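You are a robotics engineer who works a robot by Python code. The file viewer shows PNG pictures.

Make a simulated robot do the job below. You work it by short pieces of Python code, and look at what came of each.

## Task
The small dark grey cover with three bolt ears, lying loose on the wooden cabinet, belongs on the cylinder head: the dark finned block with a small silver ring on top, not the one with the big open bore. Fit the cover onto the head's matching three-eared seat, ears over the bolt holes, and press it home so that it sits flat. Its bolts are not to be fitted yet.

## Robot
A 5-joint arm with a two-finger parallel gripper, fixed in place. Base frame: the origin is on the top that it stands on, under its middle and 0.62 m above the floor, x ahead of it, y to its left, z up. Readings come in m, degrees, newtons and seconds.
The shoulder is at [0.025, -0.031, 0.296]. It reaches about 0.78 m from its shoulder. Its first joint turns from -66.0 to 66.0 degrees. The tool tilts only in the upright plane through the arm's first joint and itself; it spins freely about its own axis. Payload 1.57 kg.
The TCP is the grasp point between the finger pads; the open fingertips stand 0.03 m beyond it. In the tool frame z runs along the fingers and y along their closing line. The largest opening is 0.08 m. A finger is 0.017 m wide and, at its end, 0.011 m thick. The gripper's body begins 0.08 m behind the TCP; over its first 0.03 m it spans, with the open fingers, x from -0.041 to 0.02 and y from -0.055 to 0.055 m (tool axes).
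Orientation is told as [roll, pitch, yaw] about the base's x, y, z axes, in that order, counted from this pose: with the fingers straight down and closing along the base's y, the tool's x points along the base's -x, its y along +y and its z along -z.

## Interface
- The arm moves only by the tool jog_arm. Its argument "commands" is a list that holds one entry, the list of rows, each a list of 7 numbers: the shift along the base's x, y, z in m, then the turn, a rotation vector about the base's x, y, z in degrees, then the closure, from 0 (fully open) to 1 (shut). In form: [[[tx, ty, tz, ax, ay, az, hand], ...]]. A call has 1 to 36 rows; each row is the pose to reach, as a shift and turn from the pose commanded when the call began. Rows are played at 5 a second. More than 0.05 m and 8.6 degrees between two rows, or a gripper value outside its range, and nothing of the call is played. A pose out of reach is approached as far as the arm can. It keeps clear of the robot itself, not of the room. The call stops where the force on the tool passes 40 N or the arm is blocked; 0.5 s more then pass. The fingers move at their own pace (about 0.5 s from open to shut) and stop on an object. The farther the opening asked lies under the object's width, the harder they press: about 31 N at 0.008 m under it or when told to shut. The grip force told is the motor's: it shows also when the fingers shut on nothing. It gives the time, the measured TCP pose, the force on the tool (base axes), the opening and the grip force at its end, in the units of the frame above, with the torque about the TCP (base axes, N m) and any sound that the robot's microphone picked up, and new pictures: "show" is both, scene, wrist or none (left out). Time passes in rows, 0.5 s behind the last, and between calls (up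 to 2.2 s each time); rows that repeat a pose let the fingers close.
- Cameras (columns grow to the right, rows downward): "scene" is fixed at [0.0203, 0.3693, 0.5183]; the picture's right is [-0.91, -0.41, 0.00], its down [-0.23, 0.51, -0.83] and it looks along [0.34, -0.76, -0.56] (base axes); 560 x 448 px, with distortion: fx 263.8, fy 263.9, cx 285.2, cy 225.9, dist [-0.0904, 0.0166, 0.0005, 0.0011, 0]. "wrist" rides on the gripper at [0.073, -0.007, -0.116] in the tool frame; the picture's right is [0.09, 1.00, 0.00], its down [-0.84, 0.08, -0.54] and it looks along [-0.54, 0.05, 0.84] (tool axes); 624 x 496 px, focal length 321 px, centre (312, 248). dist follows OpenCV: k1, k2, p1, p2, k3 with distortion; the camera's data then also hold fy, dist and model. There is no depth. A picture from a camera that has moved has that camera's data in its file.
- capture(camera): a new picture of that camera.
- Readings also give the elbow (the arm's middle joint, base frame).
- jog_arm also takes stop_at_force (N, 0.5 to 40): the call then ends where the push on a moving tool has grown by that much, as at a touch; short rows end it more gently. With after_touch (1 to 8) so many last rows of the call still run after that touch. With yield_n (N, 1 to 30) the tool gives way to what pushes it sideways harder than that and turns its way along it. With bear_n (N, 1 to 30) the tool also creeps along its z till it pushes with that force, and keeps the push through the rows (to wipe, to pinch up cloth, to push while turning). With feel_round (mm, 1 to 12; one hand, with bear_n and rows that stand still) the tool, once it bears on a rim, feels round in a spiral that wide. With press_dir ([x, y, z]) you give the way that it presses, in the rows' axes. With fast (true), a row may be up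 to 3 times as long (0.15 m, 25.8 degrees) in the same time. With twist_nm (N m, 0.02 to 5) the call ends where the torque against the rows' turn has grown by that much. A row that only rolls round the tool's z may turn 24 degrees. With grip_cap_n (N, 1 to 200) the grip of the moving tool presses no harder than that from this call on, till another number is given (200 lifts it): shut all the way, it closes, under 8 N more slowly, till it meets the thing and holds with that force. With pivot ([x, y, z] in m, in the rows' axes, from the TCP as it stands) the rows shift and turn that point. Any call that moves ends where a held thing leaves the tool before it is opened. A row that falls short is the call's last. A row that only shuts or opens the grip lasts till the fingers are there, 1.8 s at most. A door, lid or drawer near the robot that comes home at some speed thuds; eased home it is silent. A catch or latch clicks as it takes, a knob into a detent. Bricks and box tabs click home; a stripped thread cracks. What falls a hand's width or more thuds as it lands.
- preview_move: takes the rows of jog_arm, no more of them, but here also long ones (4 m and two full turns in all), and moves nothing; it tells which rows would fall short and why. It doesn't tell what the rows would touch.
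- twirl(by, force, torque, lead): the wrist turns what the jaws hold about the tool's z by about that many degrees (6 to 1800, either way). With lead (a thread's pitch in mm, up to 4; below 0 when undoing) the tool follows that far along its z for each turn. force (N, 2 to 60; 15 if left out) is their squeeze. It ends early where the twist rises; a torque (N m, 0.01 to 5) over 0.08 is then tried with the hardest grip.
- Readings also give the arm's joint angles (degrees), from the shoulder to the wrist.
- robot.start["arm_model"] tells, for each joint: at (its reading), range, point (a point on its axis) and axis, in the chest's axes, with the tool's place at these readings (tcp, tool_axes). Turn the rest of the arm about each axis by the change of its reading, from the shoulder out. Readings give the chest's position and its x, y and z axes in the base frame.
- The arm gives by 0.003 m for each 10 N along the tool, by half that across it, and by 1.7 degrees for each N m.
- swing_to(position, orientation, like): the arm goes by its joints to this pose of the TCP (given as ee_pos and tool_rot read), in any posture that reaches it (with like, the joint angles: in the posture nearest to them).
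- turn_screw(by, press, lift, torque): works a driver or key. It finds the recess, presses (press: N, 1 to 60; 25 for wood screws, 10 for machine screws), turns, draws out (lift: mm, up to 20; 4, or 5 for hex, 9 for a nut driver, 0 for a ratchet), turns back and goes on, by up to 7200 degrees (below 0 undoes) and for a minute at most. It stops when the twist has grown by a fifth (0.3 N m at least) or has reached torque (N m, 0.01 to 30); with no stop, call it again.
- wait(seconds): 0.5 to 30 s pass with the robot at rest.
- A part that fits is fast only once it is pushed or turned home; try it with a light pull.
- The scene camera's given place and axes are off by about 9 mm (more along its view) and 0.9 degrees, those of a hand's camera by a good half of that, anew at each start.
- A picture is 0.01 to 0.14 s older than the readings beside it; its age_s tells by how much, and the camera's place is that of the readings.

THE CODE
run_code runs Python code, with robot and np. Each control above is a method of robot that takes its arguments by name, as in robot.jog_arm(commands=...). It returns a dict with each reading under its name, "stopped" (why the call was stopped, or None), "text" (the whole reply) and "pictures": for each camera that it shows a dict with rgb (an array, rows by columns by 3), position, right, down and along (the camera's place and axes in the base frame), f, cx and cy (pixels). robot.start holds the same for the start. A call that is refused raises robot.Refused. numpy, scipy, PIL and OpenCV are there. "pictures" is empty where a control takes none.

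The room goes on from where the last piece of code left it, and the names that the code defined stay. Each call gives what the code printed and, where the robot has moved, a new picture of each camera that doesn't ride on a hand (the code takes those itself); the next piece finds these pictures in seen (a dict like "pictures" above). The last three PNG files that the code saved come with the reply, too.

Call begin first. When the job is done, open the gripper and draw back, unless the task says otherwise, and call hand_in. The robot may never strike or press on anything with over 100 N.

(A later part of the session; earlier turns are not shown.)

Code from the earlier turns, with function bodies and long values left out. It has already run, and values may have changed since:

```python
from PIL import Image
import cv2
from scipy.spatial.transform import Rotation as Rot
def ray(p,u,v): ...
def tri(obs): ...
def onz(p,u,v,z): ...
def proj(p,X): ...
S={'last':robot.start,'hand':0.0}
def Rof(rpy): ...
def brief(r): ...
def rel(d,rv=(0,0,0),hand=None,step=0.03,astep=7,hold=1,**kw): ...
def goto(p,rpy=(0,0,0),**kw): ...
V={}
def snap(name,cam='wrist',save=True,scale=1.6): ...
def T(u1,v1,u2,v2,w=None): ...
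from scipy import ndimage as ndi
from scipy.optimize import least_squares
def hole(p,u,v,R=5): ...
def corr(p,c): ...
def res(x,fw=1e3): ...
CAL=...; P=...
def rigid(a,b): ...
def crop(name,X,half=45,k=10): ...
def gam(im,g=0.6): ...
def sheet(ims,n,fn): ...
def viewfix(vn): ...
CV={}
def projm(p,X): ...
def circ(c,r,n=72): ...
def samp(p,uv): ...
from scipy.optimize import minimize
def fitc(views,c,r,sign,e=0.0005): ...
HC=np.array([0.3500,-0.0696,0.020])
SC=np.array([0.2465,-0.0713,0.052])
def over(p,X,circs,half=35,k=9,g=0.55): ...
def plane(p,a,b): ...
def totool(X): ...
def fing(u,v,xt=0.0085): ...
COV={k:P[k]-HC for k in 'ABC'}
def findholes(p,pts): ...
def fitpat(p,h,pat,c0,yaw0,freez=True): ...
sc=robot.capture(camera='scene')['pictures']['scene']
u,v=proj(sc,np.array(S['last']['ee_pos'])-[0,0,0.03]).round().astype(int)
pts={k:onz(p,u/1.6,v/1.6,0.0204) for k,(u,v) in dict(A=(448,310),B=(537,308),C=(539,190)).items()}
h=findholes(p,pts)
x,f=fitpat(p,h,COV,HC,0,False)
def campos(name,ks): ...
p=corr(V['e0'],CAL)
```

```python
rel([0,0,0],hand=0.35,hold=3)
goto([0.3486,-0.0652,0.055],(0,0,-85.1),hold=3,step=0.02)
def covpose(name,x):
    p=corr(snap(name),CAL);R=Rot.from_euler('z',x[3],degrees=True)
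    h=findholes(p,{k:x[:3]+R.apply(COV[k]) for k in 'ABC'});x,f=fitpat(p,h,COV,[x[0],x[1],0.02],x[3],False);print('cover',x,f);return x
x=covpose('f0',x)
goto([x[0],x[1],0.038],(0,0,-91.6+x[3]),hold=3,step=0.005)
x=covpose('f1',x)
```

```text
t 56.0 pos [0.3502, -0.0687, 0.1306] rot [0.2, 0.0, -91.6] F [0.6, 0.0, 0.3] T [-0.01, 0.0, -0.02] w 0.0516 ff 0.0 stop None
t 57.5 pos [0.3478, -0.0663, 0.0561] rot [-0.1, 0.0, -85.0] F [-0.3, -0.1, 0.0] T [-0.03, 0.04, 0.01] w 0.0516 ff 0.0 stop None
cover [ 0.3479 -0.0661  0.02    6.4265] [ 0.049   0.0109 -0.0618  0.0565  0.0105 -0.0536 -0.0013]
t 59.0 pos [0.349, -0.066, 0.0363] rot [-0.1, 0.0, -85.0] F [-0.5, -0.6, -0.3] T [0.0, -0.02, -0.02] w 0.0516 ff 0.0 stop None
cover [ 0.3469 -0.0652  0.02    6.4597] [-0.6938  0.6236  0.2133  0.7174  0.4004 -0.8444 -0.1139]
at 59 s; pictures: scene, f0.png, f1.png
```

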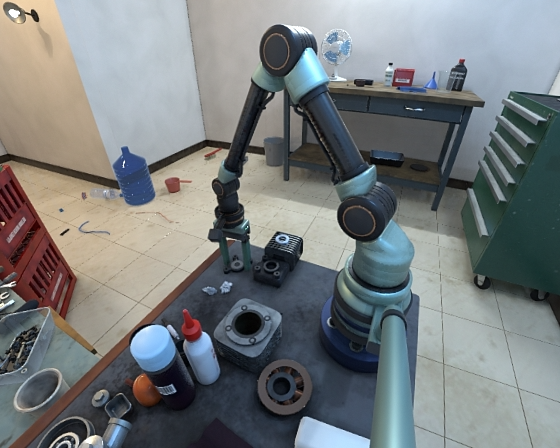

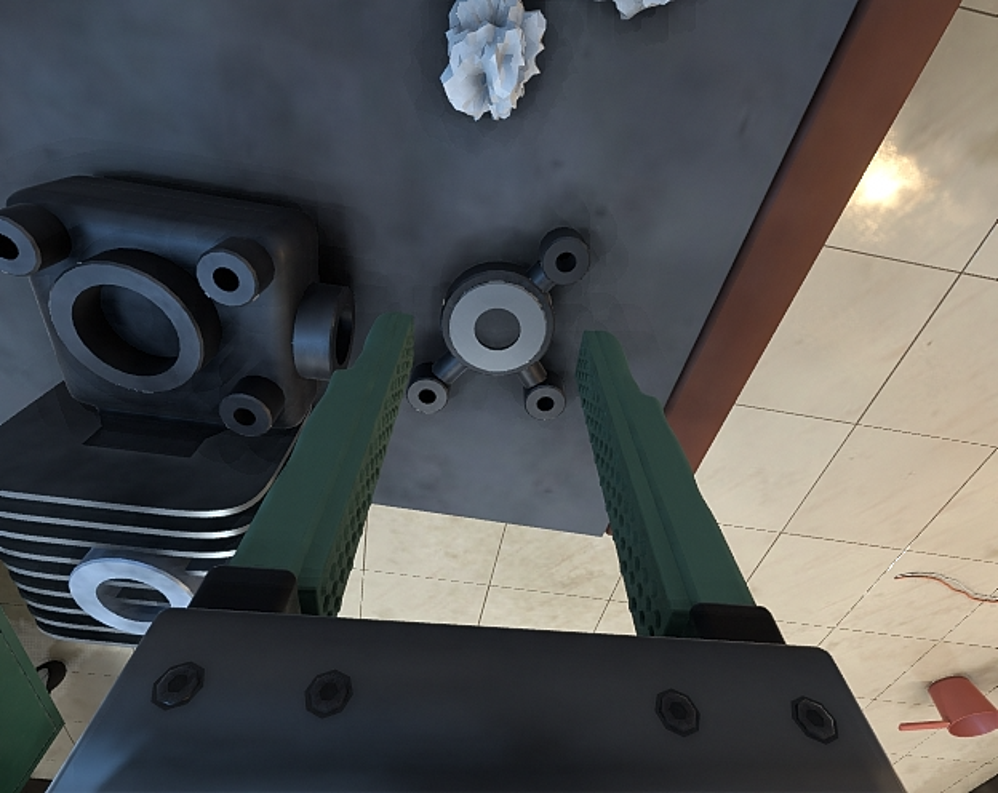

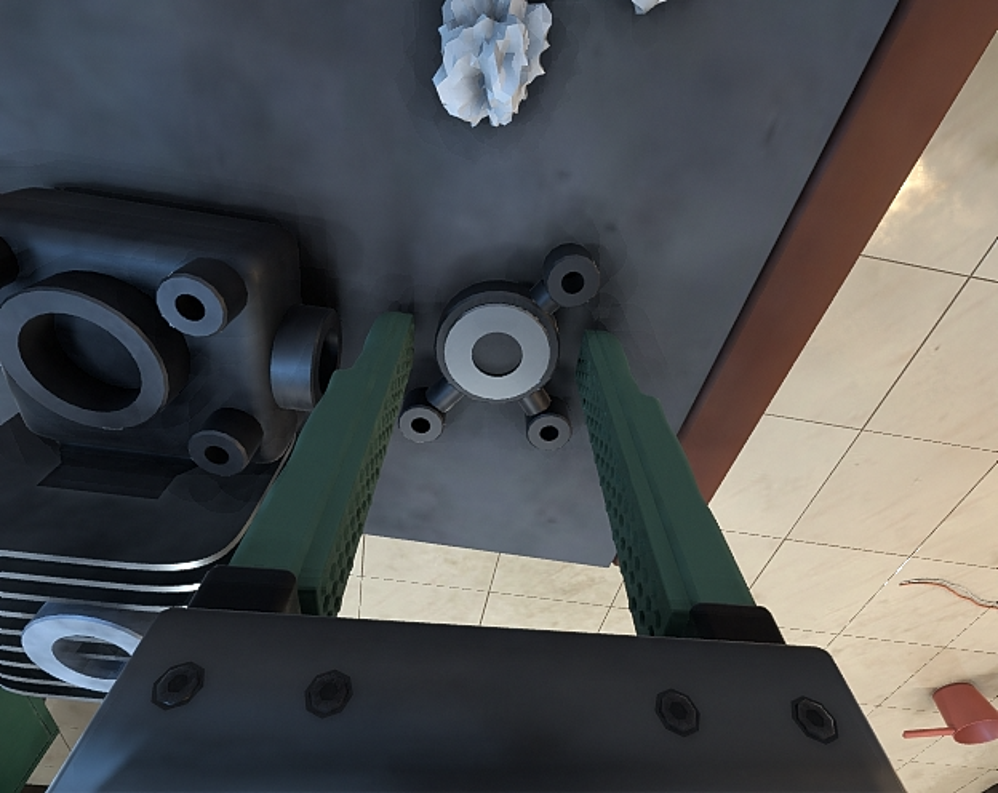

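```python
r=rel([-0.0005,0,-0.009],step=0.0006,hold=0,stop_at_force=2.5)
def intool(p,X):
    Rt=Rof(p['rot']).as_matrix()@np.diag([-1,1,-1]);return Rt.T@(np.array(X)-np.array(p['ee']))
p=corr(snap('f2',save=False),CAL);R=Rot.from_euler('z',x[3],degrees=True)
h=findholes(p,{k:x[:3]+R.apply(COV[k]) for k in 'ABC'});x2,f=fitpat(p,h,COV,[x[0],x[1],0.02],x[3],True);print(x2,f,intool(p,x2[:3]))
r=rel([0,0,0],hand=1.0,hold=8,grip_cap_n=20)
p=snap('f3')
```

```text
t 62.6 pos [0.3485, -0.0656, 0.0299] rot [-0.1, 0.0, -85.0] F [0.3, -0.6, 0.2] T [0.0, 0.0, -0.03] w 0.0516 ff 0.1 stop stopped in row 15: the force on the tool changed by as much as was asked; the commanded pose now lies on the row's line, as far along as the tool got
[ 0.3476 -0.0667  0.0191  6.383 ] [ 0.0707 -0.0705 -0.0313  0.1496 -0.0331 -0.063  -0.0891] [-0.001  -0.001   0.0108]
t 65.5 pos [0.3484, -0.0656, 0.0299] rot [-0.1, 0.0, -85.0] F [0.7, -0.1, 0.5] T [-0.02, 0.03, 0.03] w 0.0372 ff 18.1 stop None
at 66 s; pictures: scene, f3.png
```

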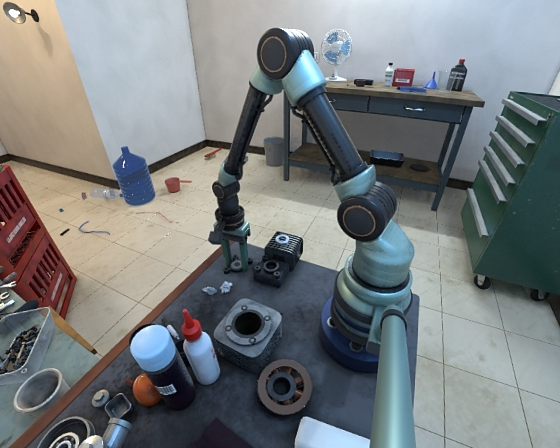

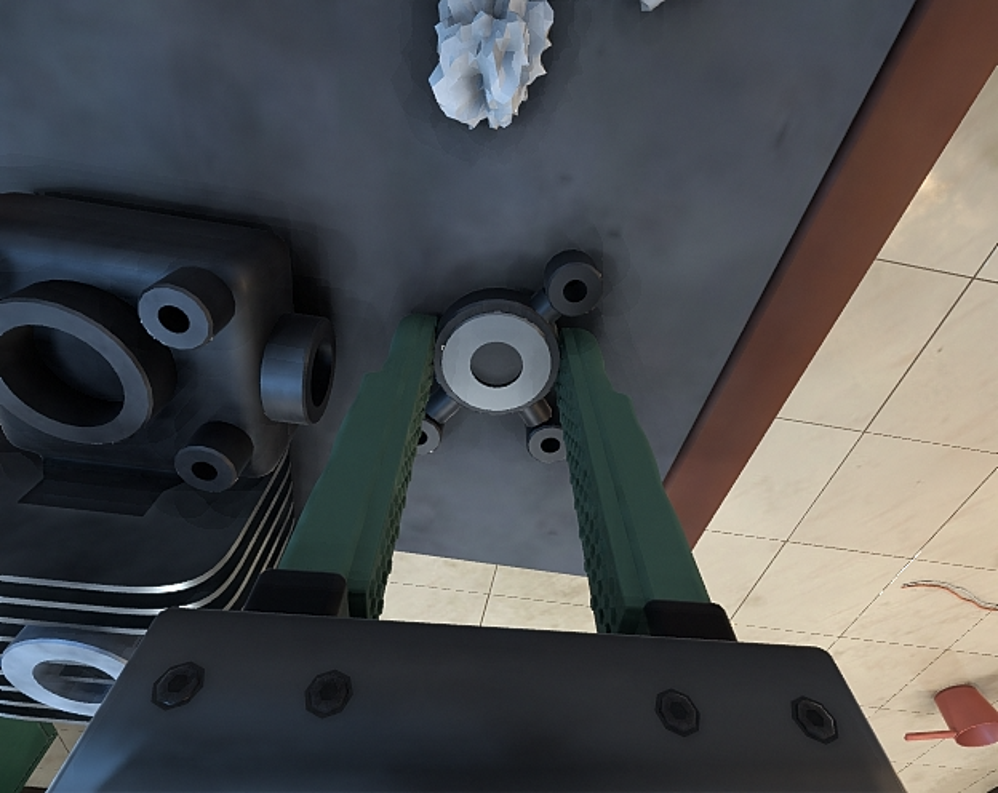

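```python
def creep(n0,n1):
    out=[]
    for box in [(275,195,345,258),(345,168,372,194),(331,267,351,288)]:
        a=cv2.cvtColor(V[n0]['rgb'],cv2.COLOR_RGB2GRAY)[box[1]:box[3],box[0]:box[2]].astype(np.float32)
        b=cv2.cvtColor(V[n1]['rgb'],cv2.COLOR_RGB2GRAY)[box[1]:box[3],box[0]:box[2]].astype(np.float32)
        try: out.append(cv2.findTransformECC(a,b,np.eye(2,3,dtype=np.float32),cv2.MOTION_TRANSLATION)[1][:,2].round(2).tolist())
        except Exception as e: out.append(None)
    print(n0,n1,out)
creep('e0','f3')
rel([0,0,0.008],step=0.002,hold=2);snap('g0',save=False);creep('f3','g0')
r=robot.wait(seconds=5);brief(r);snap('g1',save=False);creep('f3','g1')
for i in range(2):
    rel([0,0,0.008],step=0.008,hold=1);rel([0,0,-0.008],step=0.008,hold=1)
snap('g2');creep('f3','g2')
```

```text
e0 f3 [[-0.009999999776482582, -0.5], [0.7699999809265137, -0.9700000286102295], [0.4399999976158142, 0.029999999329447746]]
t 66.8 pos [0.349, -0.0659, 0.0382] rot [-0.1, 0.0, -85.0] F [0.0, 0.2, -1.0] T [0.0, -0.02, -0.02] w 0.0372 ff 18.7 stop None
f3 g0 [[-0.009999999776482582, -0.029999999329447746], [0.05000000074505806, 0.20999999344348907], [-0.019999999552965164, 0.009999999776482582]]
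t 71.8 pos [0.3491, -0.0659, 0.0381] rot [-0.1, 0.0, -85.0] F [0.2, 0.1, -1.2] T [0.02, -0.01, -0.01] w 0.0372 ff 17.8 stop None
f3 g1 [[-0.0, -0.019999999552965164], [0.07000000029802322, 0.1899999976158142], [-0.029999999329447746, 0.009999999776482582]]
t 72.4 pos [0.349, -0.0649, 0.0456] rot [-0.1, 0.0, -85.0] F [-0.3, 0.1, -0.3] T [0.01, 0.01, 0.01] w 0.0372 ff 17.4 stop None
t 73.0 pos [0.3487, -0.0654, 0.0401] rot [-0.1, 0.0, -85.0] F [0.3, 0.3, -0.3] T [-0.02, -0.01, -0.03] w 0.0372 ff 17.7 stop None
t 73.7 pos [0.3491, -0.0663, 0.0458] rot [-0.1, 0.0, -85.0] F [-0.1, -0.9, -0.4] T [0.01, 0.0, -0.02] w 0.0372 ff 18.1 stop None
t 74.2 pos [0.348, -0.0667, 0.0388] rot [-0.1, 0.0, -85.0] F [0.2, 0.1, -0.6] T [0.0, -0.01, -0.02] w 0.0372 ff 16.9 stop None
f3 g2 [[-0.029999999329447746, -0.009999999776482582], [0.019999999552965164, 0.23000000417232513], [-0.05000000074505806, 0.009999999776482582]]
at 74 s; pictures: scene, g2.png
```

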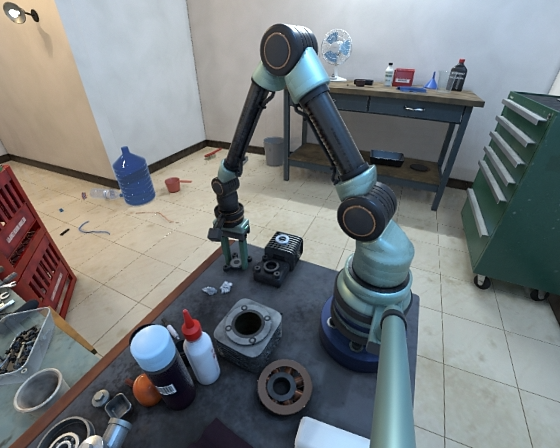

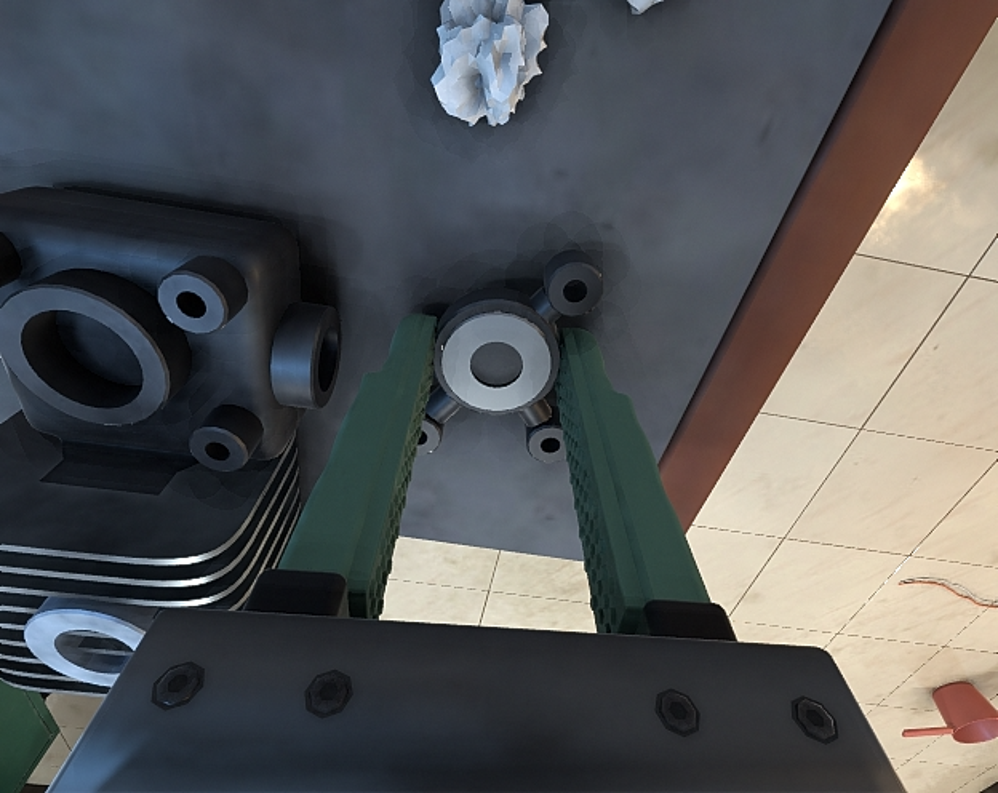

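```python
rel([0.003,0,0.022],step=0.003,hold=1)
rel([0,0,0],(0,0,85.0),astep=3,hold=2)
snap('g3',save=False);creep('f3','g3')
rel([0,-0.004,0.024],step=0.003,hold=2)
snap('g4');creep('f3','g4')
```

```text
t 76.0 pos [0.3507, -0.0657, 0.0611] rot [-0.1, 0.0, -85.0] F [0.0, 0.3, -0.5] T [0.05, 0.04, 0.0] w 0.0372 ff 18.0 stop None
t 82.3 pos [0.3506, -0.0656, 0.0597] rot [0.0, 0.2, -0.2] F [0.2, -0.2, -0.6] T [0.0, -0.01, 0.0] w 0.0372 ff 17.6 stop None
f3 g3 [[-0.10999999940395355, -0.20000000298023224], [-0.25999999046325684, 0.15000000596046448], [-0.23999999463558197, -0.05000000074505806]]
t 84.6 pos [0.3516, -0.0704, 0.085] rot [0.0, 0.2, -0.2] F [-0.6, -0.5, -0.6] T [0.01, 0.01, 0.02] w 0.0372 ff 17.5 stop None
f3 g4 [[-0.17000000178813934, -0.1899999976158142], [0.20999999344348907, 1.3899999856948853], [-0.25999999046325684, -0.07999999821186066]]
at 85 s; pictures: scene, g4.png
```

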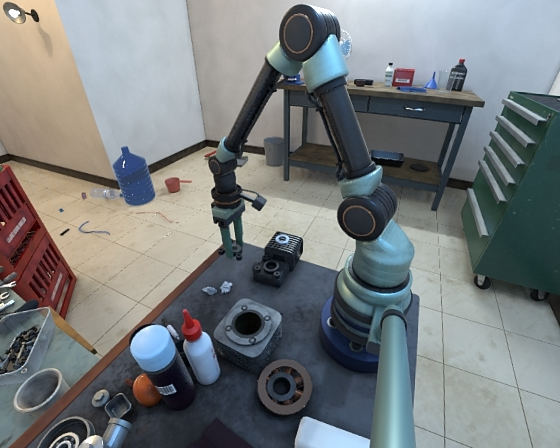

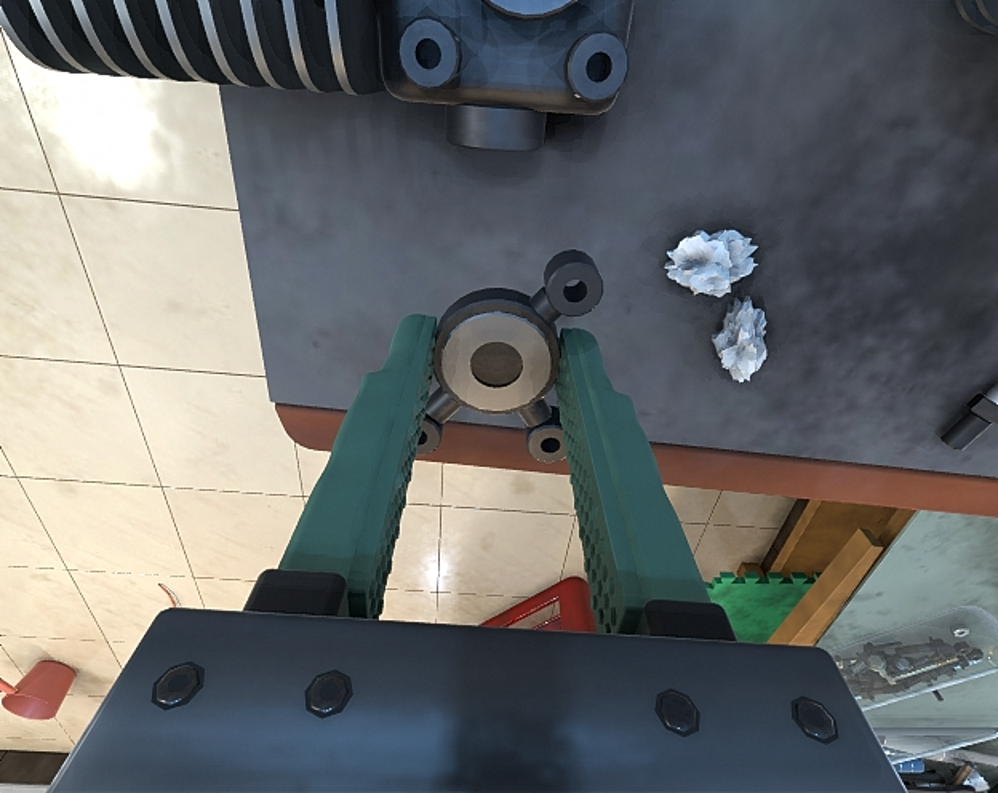

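```python
p=corr(V['f3'],CAL);R=Rot.from_euler('z',x[3],degrees=True)
h=findholes(p,{k:x2[:3]+R.apply(COV[k]) for k in 'BC'});print(h)
xc,f=fitpat(p,h,COV,x2[:3],x2[3],True);print(xc,f)
def fitc_z(p,c,r,sign,e=0.0005):
    def f(y):
        X=[y[0]/1000,y[1]/1000,c[2]];rr=y[2]/1000
        return -np.mean(np.tanh(sign*(samp(p,projm(p,circ(X,rr+e)))-samp(p,projm(p,circ(X,rr-e))))/40))
    x0=np.array([c[0],c[1],r])*1000
    s=minimize(f,x0,method='Nelder-Mead',options=dict(initial_simplex=np.vstack([x0,x0+np.eye(3)*0.5])));return s.x/1000,s.fun
print(fitc_z(p,xc[:3],0.0166,-1),fitc_z(p,xc[:3],0.0078,1))
HT=intool(p,xc[:3]);DY=xc[3]-V['f3']['rot'][2];print('hub in tool',HT,'cover yaw - tool yaw',DY)
rel([-0.055,0,0],step=0.004,hold=3)
SEAT={k:P[k]-SC for k in ['s1','s2','s3']}
def seatpose(name,ks=('s1','s2','s3'),save=True):
    p=corr(snap(name,save=save),CAL);h=findholes(p,{k:P[k] for k in ks});xs,f=fitpat(p,h,SEAT,SC,0,True)
    Rt=Rof(p['rot']).as_matrix()@np.diag([-1,1,-1]);hub=np.array(p['ee'])+Rt@HT
    print('seat',xs,f,'\n seat-hub',xs[:3]-hub,'dyaw',91.556+xs[3]-(p['rot'][2]+DY));return xs[:3]-hub
d=seatpose('h0');creep('f3','h0')
```

```text
{'B': (np.float64(343.65300036798544), np.float64(278.03202481032577), np.float64(2.817567943809885)), 'C': (np.float64(359.2606172906094), np.float64(181.62286771327217), np.float64(3.1628480217778625))}
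[ 0.3477 -0.0669  0.0188  6.2984] [-0.0003  0.0044  0.0002 -0.003  -0.0268]
(array([ 0.3478, -0.0671,  0.0164]), np.float64(-0.9147819634999534)) (array([ 0.3477, -0.0672,  0.0079]), np.float64(-0.9735945271782099))
hub in tool [-0.0012 -0.0008  0.0111] cover yaw - tool yaw 91.29836699275164
t 88.1 pos [0.2965, -0.0693, 0.0842] rot [0.0, 0.2, -0.2] F [-0.6, -0.7, -1.1] T [0.0, -0.01, -0.02] w 0.0372 ff 18.1 stop None
seat [ 0.2456 -0.0706  0.0575  0.1923] [ 3.0363  0.5541 -3.3016 -5.4441 -0.4151  4.7069  0.5548] 
 seat-hub [-0.0521 -0.0005 -0.0156] dyaw 0.6499579669824129
f3 h0 [[-0.17000000178813934, -0.18000000715255737], [-0.28999999165534973, -0.15000000596046448], [-0.2800000011920929, -0.029999999329447746]]
at 88 s; pictures: scene, h0.png
```

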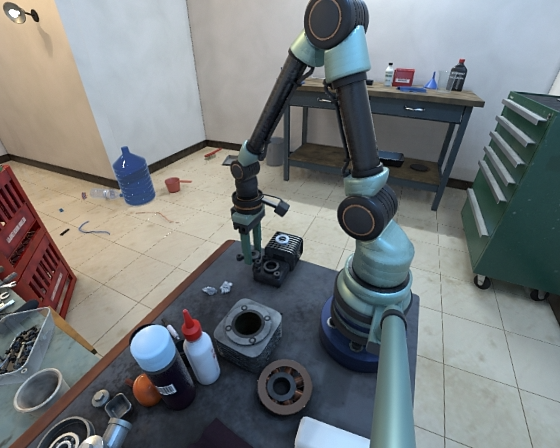

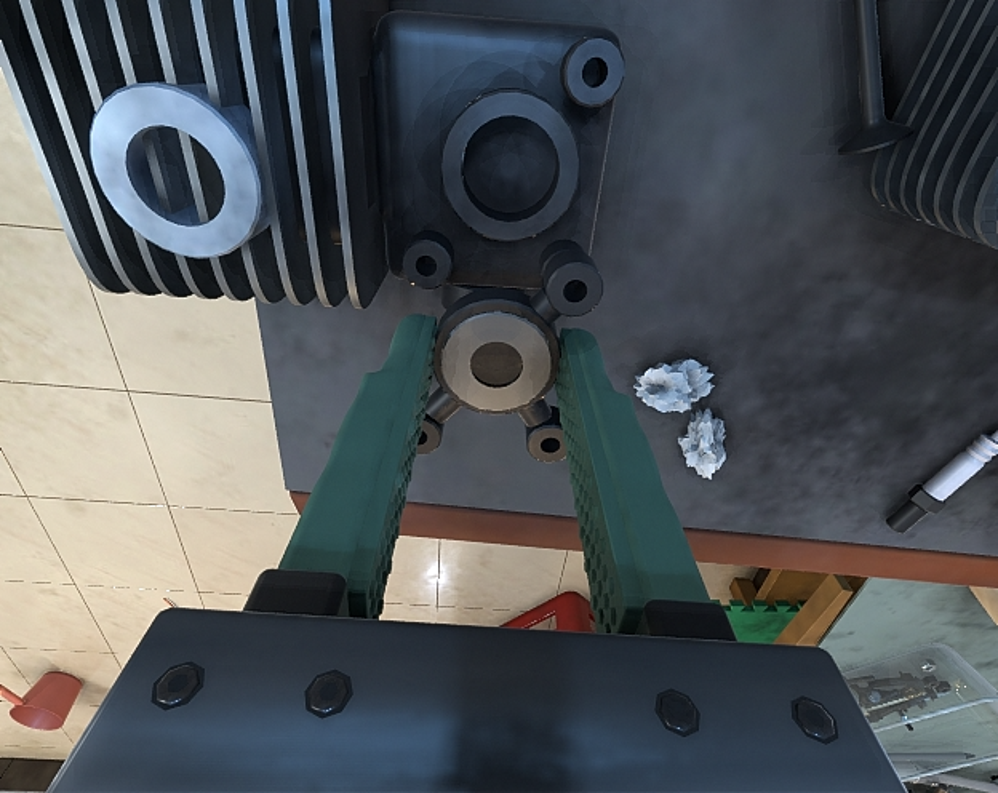

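```python
d=seatpose('h0',('s1','s3'),save=False)
rel([-0.022,d[1],0],step=0.004,hold=3)
d=seatpose('h1',('s1','s3'))
```

```text
seat [ 0.2454 -0.0711  0.0516 -0.0466] [ 0.0024 -0.002  -0.0029  0.0034 -0.0377] 
 seat-hub [-0.0523 -0.0009 -0.0215] dyaw 0.4110019444625266
t 90.0 pos [0.2749, -0.0705, 0.085] rot [0.0, 0.2, -0.2] F [0.2, -0.2, -0.5] T [0.01, 0.03, 0.05] w 0.0372 ff 17.5 stop None
seat [ 0.2475 -0.069   0.0477  3.4112] [ 0.0291 -0.0302 -0.0348  0.0487 -0.4305] 
 seat-hub [-0.0286  0.0023 -0.0262] dyaw 3.8688344110870787
at 90 s; pictures: scene, h1.png
```

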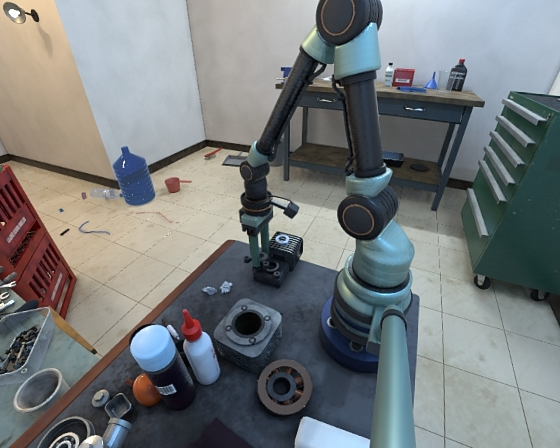

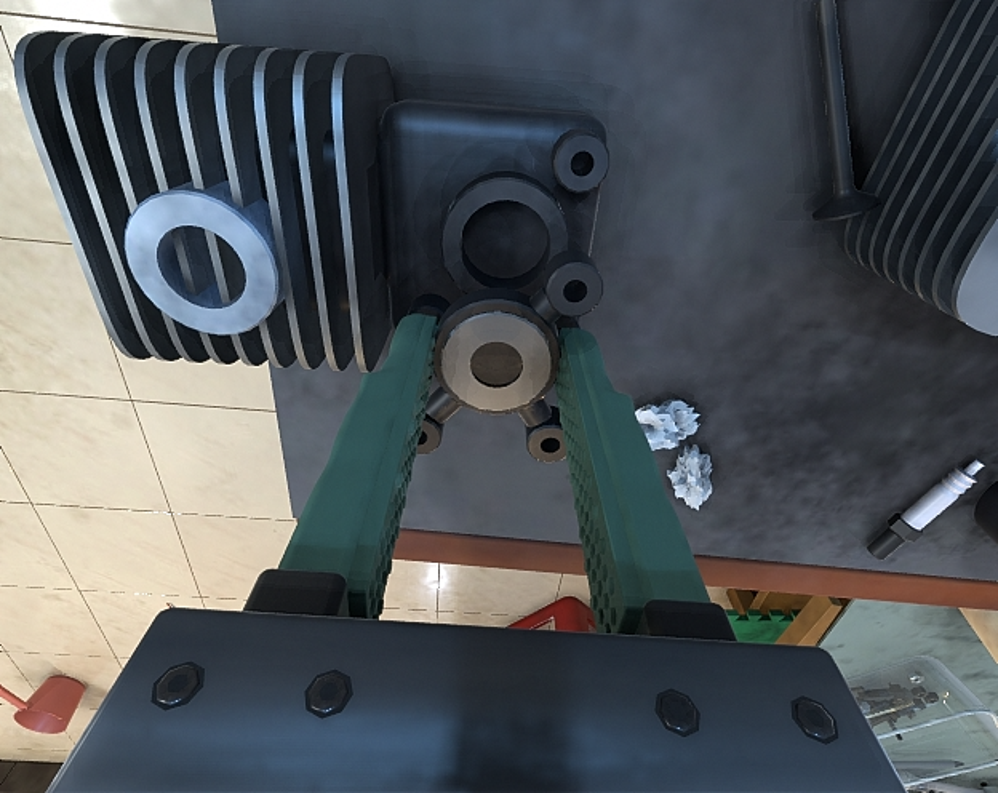

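```python
rv=[CV[n] for n in ['a1','a2','c1','b3']]
X,_=tri([(CV['a1'],333/1.6,112/1.6),(CV['a2'],283/1.6,154/1.6),(CV['c1'],161/1.6,187/1.6),(CV['b3'],430/1.6,485/1.6)]);print(X)
RO,f1=fitc(rv,X,0.0175,-1);RI,f2=fitc(rv,X,0.0098,1);print(RO,f1,RI,f2)
def edgepts(p,c,r,sign,n=90,w=0.0022):
    t=np.linspace(0,2*np.pi,n,endpoint=False);out=[]
    s=np.linspace(-w,w,23)
    for a in t:
        Xs=np.array(c)+np.outer(r+s,[np.cos(a),np.sin(a),0]);uv=projm(p,Xs)
        if (uv<2).any() or (uv[:,0]>621).any(): continue
        g=np.gradient(samp(p,uv))*sign;g=ndi.gaussian_filter1d(g,1.0);i=g.argmax()
        if 0<i<22 and g[i]>1.2:
            dlt=0.5*(g[i-1]-g[i+1])/(g[i-1]-2*g[i]+g[i+1]);out.append(uv[i]+dlt*(uv[i+1]-uv[i-1])/2)
    return np.array(out)
def back(p,uv,z):
    d=p['along']+np.outer((uv[:,0]-p['cx'])/p['f'],p['right'])+np.outer((uv[:,1]-p['cy'])/p['f'],p['down'])
    return p['position']+d*((z-p['position'][2])/d[:,2])[:,None]
def headfit(name,holes=('s1',),seat=False,d0=np.zeros(3)):
    p=corr(V[name],CAL);d=np.array(d0,float)
    for it in range(3):
        q=dict(p);q['position']=p['position']+d
        cs=[(RO[:3],RO[3],-1),(RI[:3],RI[3],1)]+([(SC,0.0138,1)] if seat else [])
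        E=[edgepts(q,*c) for c in cs];h=findholes(q,{k:P[k] for k in holes})
        def f(d):
            q=dict(p);q['position']=p['position']+d/1000
            r=[(np.linalg.norm((back(q,e,c[0][2])-c[0])[:,:2],axis=1)-c[1])*1000*0.5 for e,c in zip(E,cs)]
            r+=[(proj(q,P[k])-h[k][:2]) for k in h]
            return np.concatenate(r)
        s=least_squares(f,d*1000,loss='soft_l1',f_scale=0.15);d=s.x/1000
    Rt=Rof(p['rot']).as_matrix()@np.diag([-1,1,-1]);hub=np.array(p['ee'])+d+Rt@HT
    print(name,'shift',d*1000,'res',np.median(np.abs(s.fun)).round(3),s.fun[-2*len(h):] if h else '','seat-hub mm',(SC-hub)*1000)
    return SC-hub
headfit('h0',('s1','s3'),True);headfit('h0',('s1',));headfit('h0',());d=headfit('h1',('s1',),True);headfit('h1',('s1',));headfit('h1',())
```

```text
[ 0.2509 -0.1497  0.0792]
[ 0.2515 -0.1488  0.0807  0.0186] -0.9153248127086959 [ 0.2513 -0.1489  0.0813  0.0108] -0.9863735805586005
h0 shift [ 1.0784 -0.3205  0.4925] res 0.048 [0.0823 0.0566 0.2284 0.0472] seat-hub mm [-52.2809  -0.8442 -21.6279]
h0 shift [ 1.1059 -0.4619  0.2883] res 0.049 [0.5111 0.0216] seat-hub mm [-52.3085  -0.7028 -21.4237]
h0 shift [ 1.2048 -0.7465 -0.1731] res 0.047  seat-hub mm [-52.4074  -0.4182 -20.9623]
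h1 shift [ 0.6539 -0.2352  1.0691] res 0.048 [ 0.0904 -0.3045] seat-hub mm [-30.2565   0.2704 -23.0045]
h1 shift [ 0.8112 -0.4889  0.649 ] res 0.048 [ 0.8379 -0.4776] seat-hub mm [-30.4137   0.5242 -22.5844]
h1 shift [ 1.1123 -0.8762 -0.0162] res 0.061  seat-hub mm [-30.7148   0.9114 -21.9192]
at 90 s; pictures: none, as the robot has not moved
```

```python
rel([-0.0303,0.0003,-0.003],(0,0,0.4),step=0.003,hold=3,stop_at_force=4)
snap('h2');d=headfit('h2',('s1',));headfit('h2',());creep('f3','h2')
gam(Image.fromarray(V['h2']['rgb']).crop((225,110,405,310)).resize((900,1000),Image.BICUBIC)).save('z.png')
```

```text
t 93.0 pos [0.2445, -0.0697, 0.0805] rot [0.1, 0.2, 0.2] F [1.0, 0.3, -0.6] T [0.01, -0.03, -0.01] w 0.0372 ff 17.2 stop None
h2 shift [ 0.13   -0.0665 -0.1476] res 0.062 [6.752  3.8481] seat-hub mm [  0.6617  -0.726  -17.2864]
h2 shift [ 0.3367 -0.2798 -0.4817] res 0.058  seat-hub mm [  0.455   -0.5126 -16.9523]
f3 h2 [[-0.10000000149011612, -0.20000000298023224], [-0.38999998569488525, -0.15000000596046448], [-0.30000001192092896, -0.03999999910593033]]
at 93 s; pictures: scene, h2.png, z.png
```

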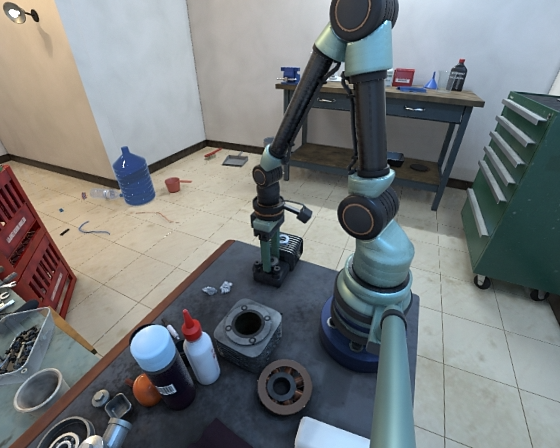

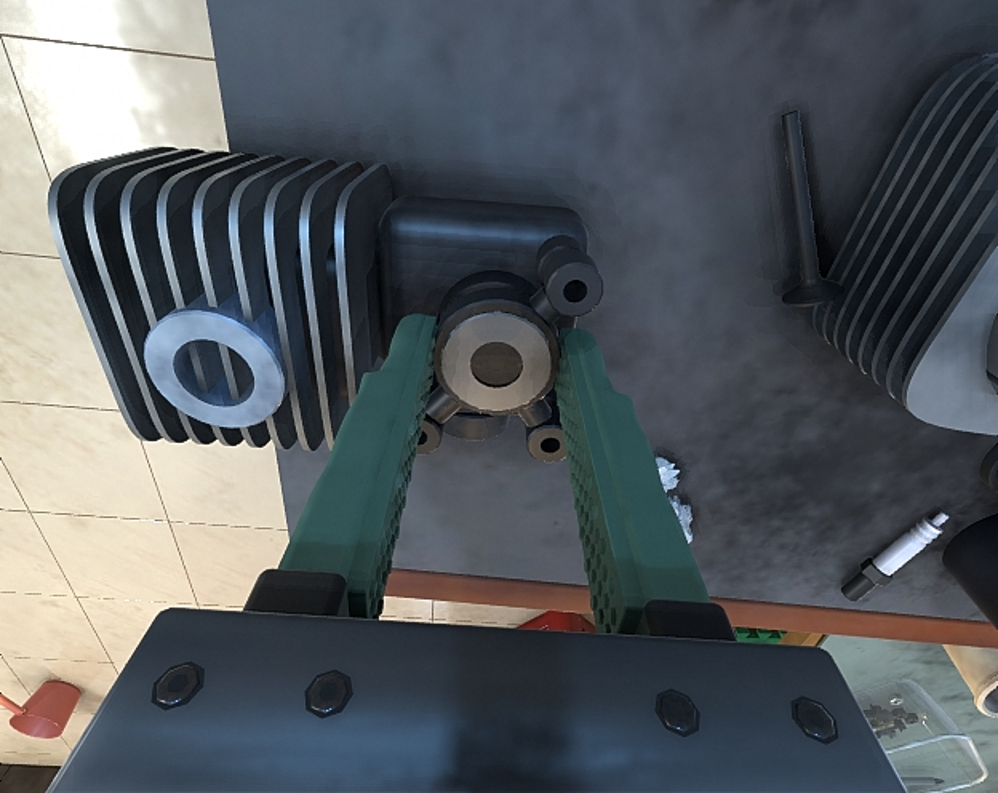

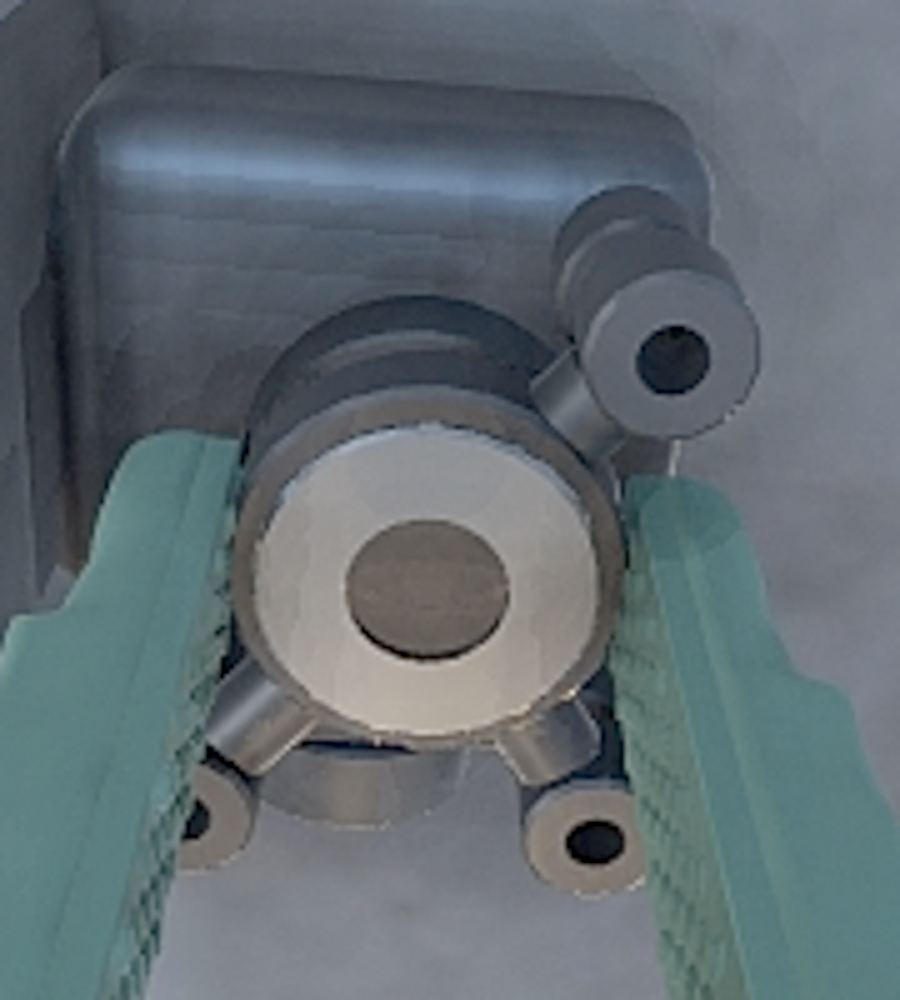

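```python
BIAS=np.array([0.3,-0.53,-0.9])/1000
rel([0.0007,-0.001,-0.003],step=0.001,hold=3,stop_at_force=4)
snap('h3',save=False);d=headfit('h3',())+BIAS;print(d*1000)
gam(Image.fromarray(V['h3']['rgb']).crop((225,110,405,310)).resize((900,1000),Image.BICUBIC)).save('z.png')
```

```text
t 94.6 pos [0.2456, -0.071, 0.0769] rot [0.1, 0.2, 0.2] F [-0.3, -0.8, -0.8] T [0.03, -0.01, -0.04] w 0.0372 ff 17.4 stop None
h3 shift [ 1.2032 -1.1054 -0.1749] res 0.061  seat-hub mm [ -1.5115   1.6129 -13.6591]
[ -1.2115   1.0829 -14.5591]
at 95 s; pictures: scene, z.png
```

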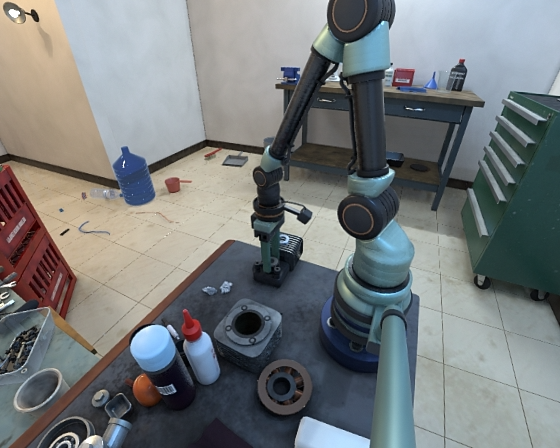

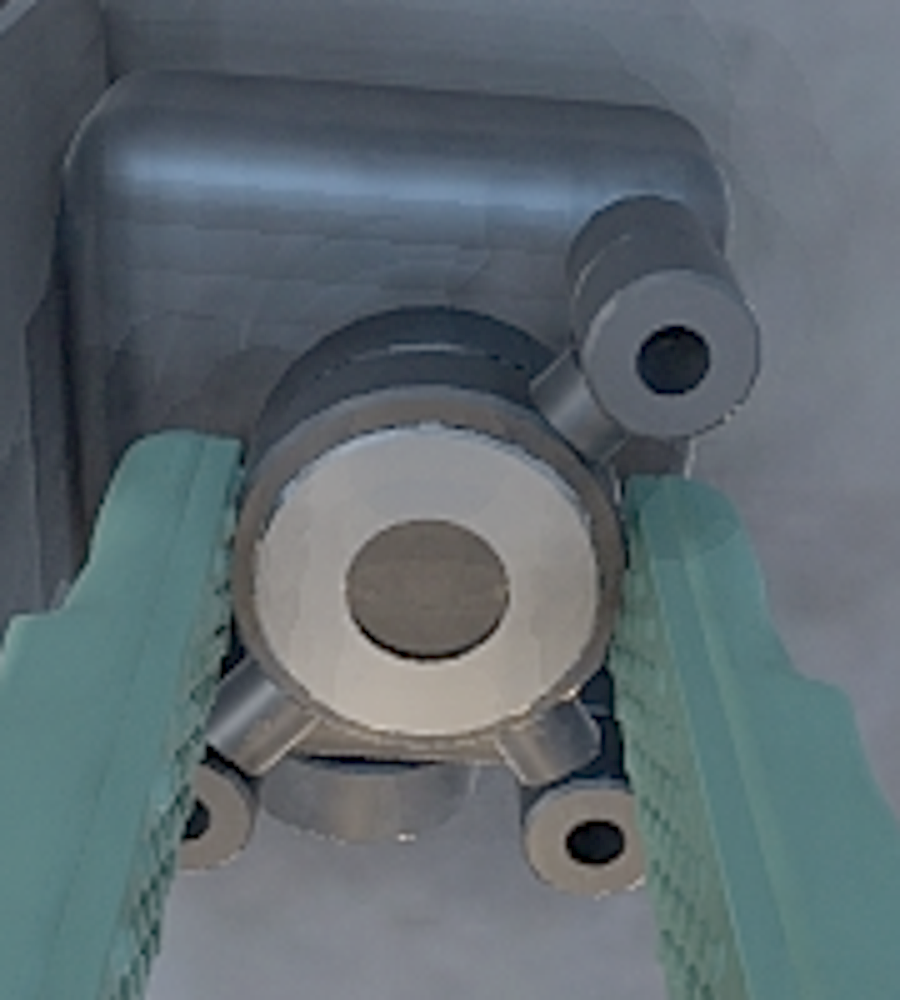

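```python
def shifted(name,dmm):
    q=corr(V[name],CAL);q['position']=q['position']+np.array(dmm)/1000;return q
def ov(q,circs,box=(255,135,385,225),k=9,g=0.5):
    im=np.array(gam(Image.fromarray(q['rgb']).crop(box).resize(((box[2]-box[0])*k,(box[3]-box[1])*k),Image.BICUBIC),g))
    for c,r,col in circs:
        for a in projm(q,circ(c,r,int(max(24,r*3000)))):
            a=(a-box[:2]+0.5)*k-0.5;cv2.circle(im,(int(round(a[0])),int(round(a[1]))),1,col,-1)
    return Image.fromarray(im)
cs=[([*SC[:2],z],0.0193,col) for z,col in [(0.052,(255,0,0)),(0.042,(0,255,0))]]+[([*P['s1'][:2],z],0.008,col) for z,col in [(0.052,(255,0,0)),(0.042,(0,255,0))]]
ov(shifted('h1',[0.6539,-0.2352,1.0691]),cs,(255,70,385,160)).save('z1.png')
ov(shifted('h2',[0.3367,-0.2798,-0.4817]),cs).save('z2.png')
ov(shifted('h3',[1.2032,-1.1054,-0.1749]),cs).save('z3.png')
for n in ['h1','h2','h3']: print(V[n]['position'],V[n]['along'],V[n]['right'],V[n]['ee'])
```

```text
[ 0.2017 -0.0773  0.2005] [ 0.5363  0.0481 -0.8427] [-0.0869  0.9962  0.0015] [0.2749, -0.0705, 0.085]
[ 0.173  -0.0779  0.1968] [ 0.5372  0.0522 -0.8418] [-0.0955  0.9954  0.0007] [0.2445, -0.0697, 0.0805]
[ 0.172  -0.0784  0.1935] [ 0.5379  0.0533 -0.8413] [-0.096   0.9954  0.0016] [0.2456, -0.071, 0.0769]
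at 95 s; pictures: z1.png, z2.png, z3.png
```

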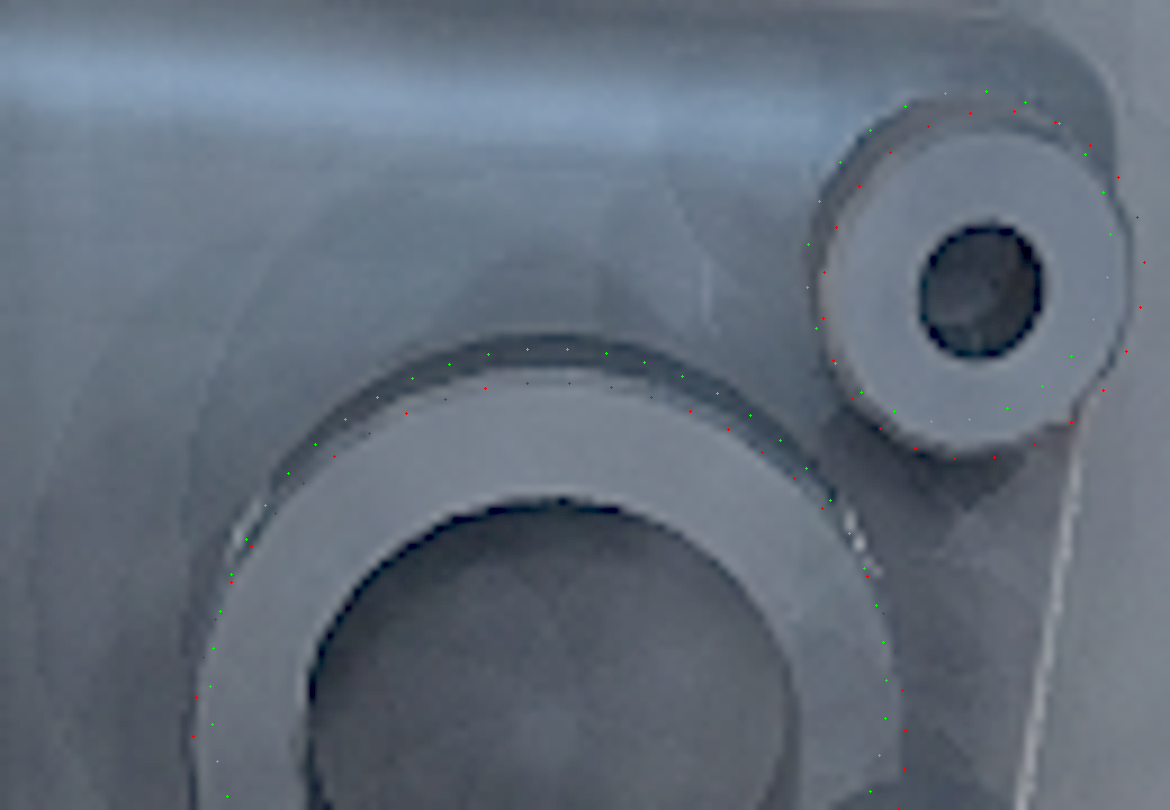

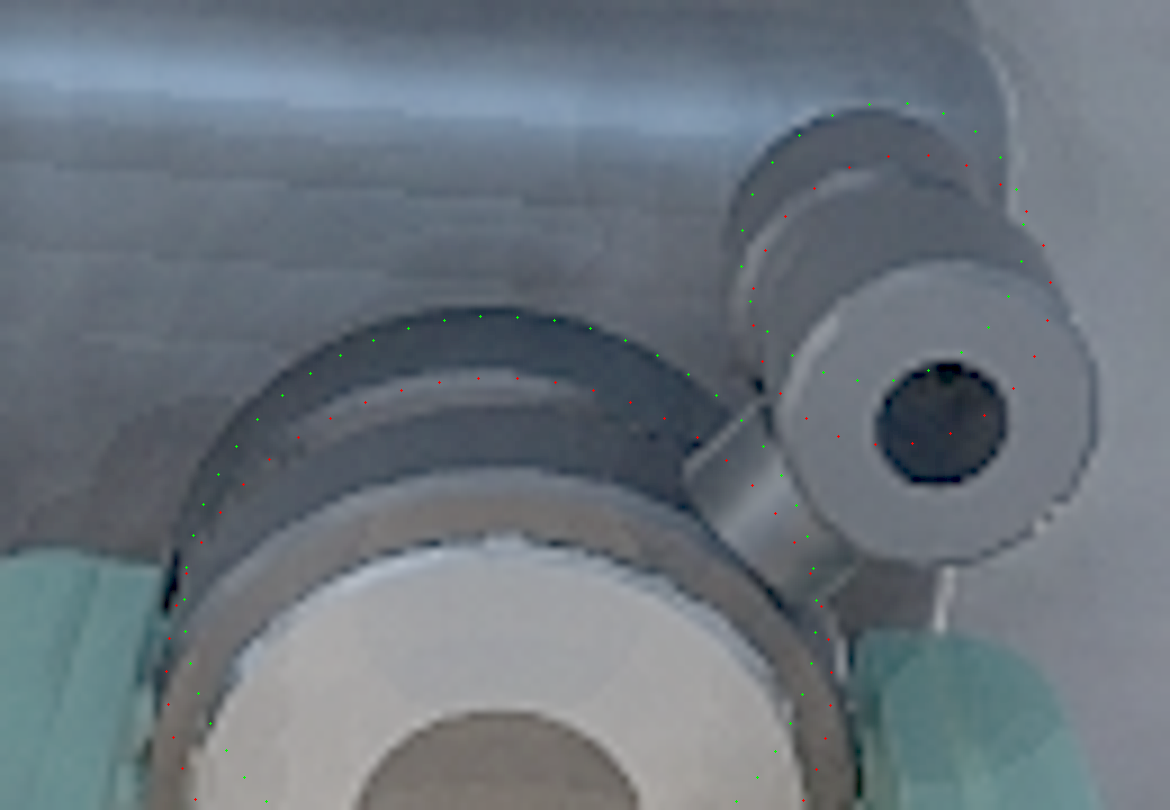

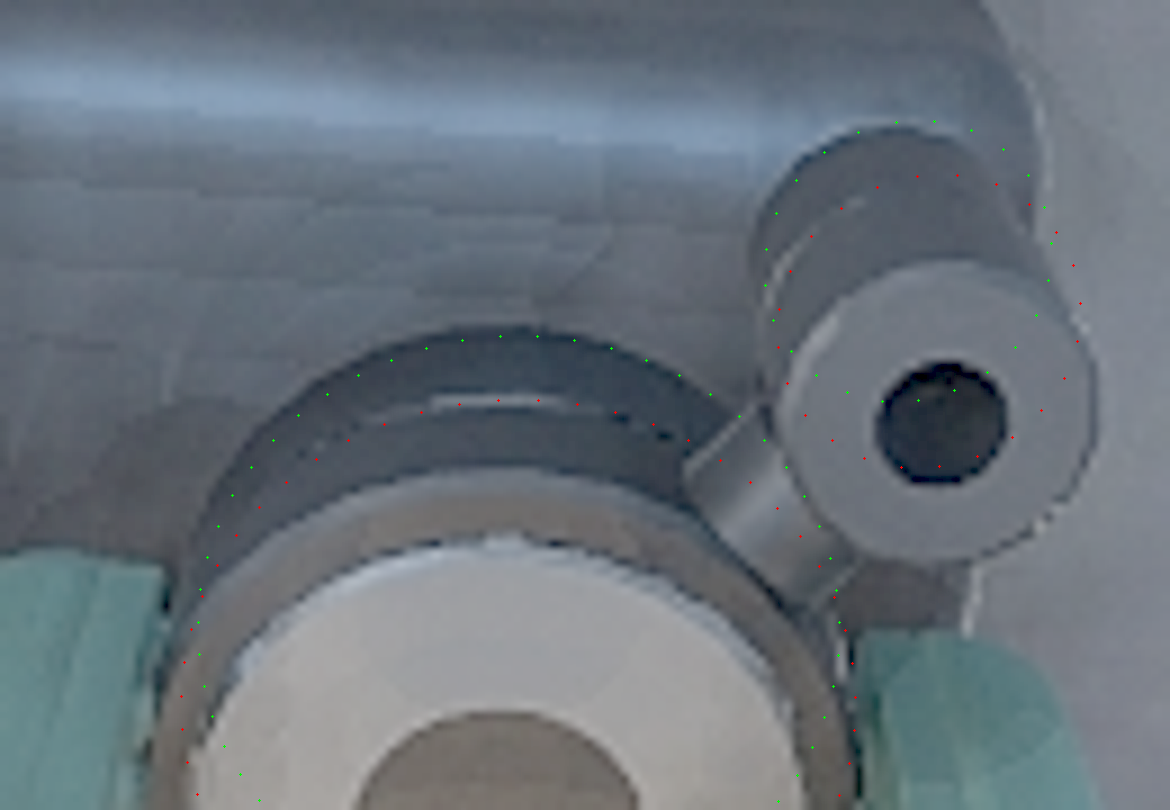

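```python
def Rc(p): return np.array([p['right'],p['down'],p['along']]).T
pf=corr(V['f3'],CAL)
Rcv=Rot.from_euler('z',xc[3],degrees=True)
cen=np.array([0.3477,-0.0671,xc[2]])
HCAM=Rc(pf).T@(cen-pf['position']); ECAM={k:Rc(pf).T@(xc[:3]+Rcv.apply(COV[k])-pf['position']) for k in 'ABC'}
def report(q):
    hub=q['position']+Rc(q)@HCAM
    E={k:q['position']+Rc(q)@ECAM[k] for k in 'ABC'}
    th=rigid([E['A'],E['B'],E['C']],[P['s3'],P['s2'],P['s1']])[0]
    print('  seat-hub',(SC-hub)*1000,'dyaw',round(th,2),'ear z',[round(E[k][2]*1000,1) for k in 'ABC']);return SC-hub
def arcpts(p,c,r,sign,a0,a1,n=30,w=0.0018):
    out=[];s=np.linspace(-w,w,23)
    for a in np.radians(np.linspace(a0,a1,n)):
        uv=projm(p,np.array(c)+np.outer(r+s,[np.cos(a),np.sin(a),0]))
        g=ndi.gaussian_filter1d(np.gradient(samp(p,uv))*sign,1.5);i=g.argmax()
        if 0<i<22 and g[i]>0.4:
            dlt=0.5*(g[i-1]-g[i+1])/(g[i-1]-2*g[i]+g[i+1]);out.append(uv[i]+dlt*(uv[i+1]-uv[i-1])/2)
    return np.array(out)
def cfit(q,uv,z,r=None):
    X=back(q,uv,z)[:,:2]
    s=least_squares(lambda y:np.r_[(np.linalg.norm(X*1000-y[:2],axis=1)-y[2]),0 if r is None else (y[2]-r)*10],[*(X.mean(0)*1000+[5,0]),10],loss='soft_l1',f_scale=0.15);return s.x
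Q={'h0':shifted('h0',[1.0784,-0.3205,0.4925]),'h1':shifted('h1',[0.6539,-0.2352,1.0691]),'h2':shifted('h2',[0.3367,-0.2798,-0.4817]),'h3':shifted('h3',[1.2032,-1.1054,-0.1749]),'c1':CV['c1']}
for n,q in Q.items():
    print(n,'ringbot',cfit(q,arcpts(q,[*SC[:2],0.042],0.0198,1,140,240),0.042,19.8),'boss',cfit(q,arcpts(q,[*(P['s1'][:2]-[0,0.0004]),0.042],0.0078,1,160,250),0.042,7.8))
    if n!='c1':report(q)
print(SC,P['s1'])
```

```text
h0 ringbot [246.2354 -71.4324  19.8   ] boss [221.0769 -52.8072   7.7997]
  seat-hub [-50.5621  -1.3044 -21.2547] dyaw 0.34 ear z [np.float64(73.3), np.float64(73.6), np.float64(73.9)]
h1 ringbot [246.2194 -71.3637  19.799 ] boss [221.025  -52.9008   7.7982]
  seat-hub [-28.8847  -0.2915 -22.1959] dyaw 0.41 ear z [np.float64(74.2), np.float64(74.5), np.float64(74.9)]
h2 ringbot [246.5163 -72.2888  19.7985] boss [221.0824 -53.628    7.7995]
  seat-hub [ -0.017   -0.1961 -17.0602] dyaw -0.08 ear z [np.float64(69.2), np.float64(69.4), np.float64(69.7)]
h3 ringbot [246.5243 -72.1528  19.7997] boss [221.0941 -53.5802   7.7994]
  seat-hub [  0.0112   0.9675 -14.1368] dyaw -0.11 ear z [np.float64(66.2), np.float64(66.6), np.float64(66.7)]
c1 ringbot [246.1265 -71.847   19.802 ] boss [221.0009 -52.8884   7.8002]
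[ 0.2465 -0.0713  0.052 ] [ 0.2208 -0.0523  0.0516]
at 95 s; pictures: none, as the robot has not moved
```

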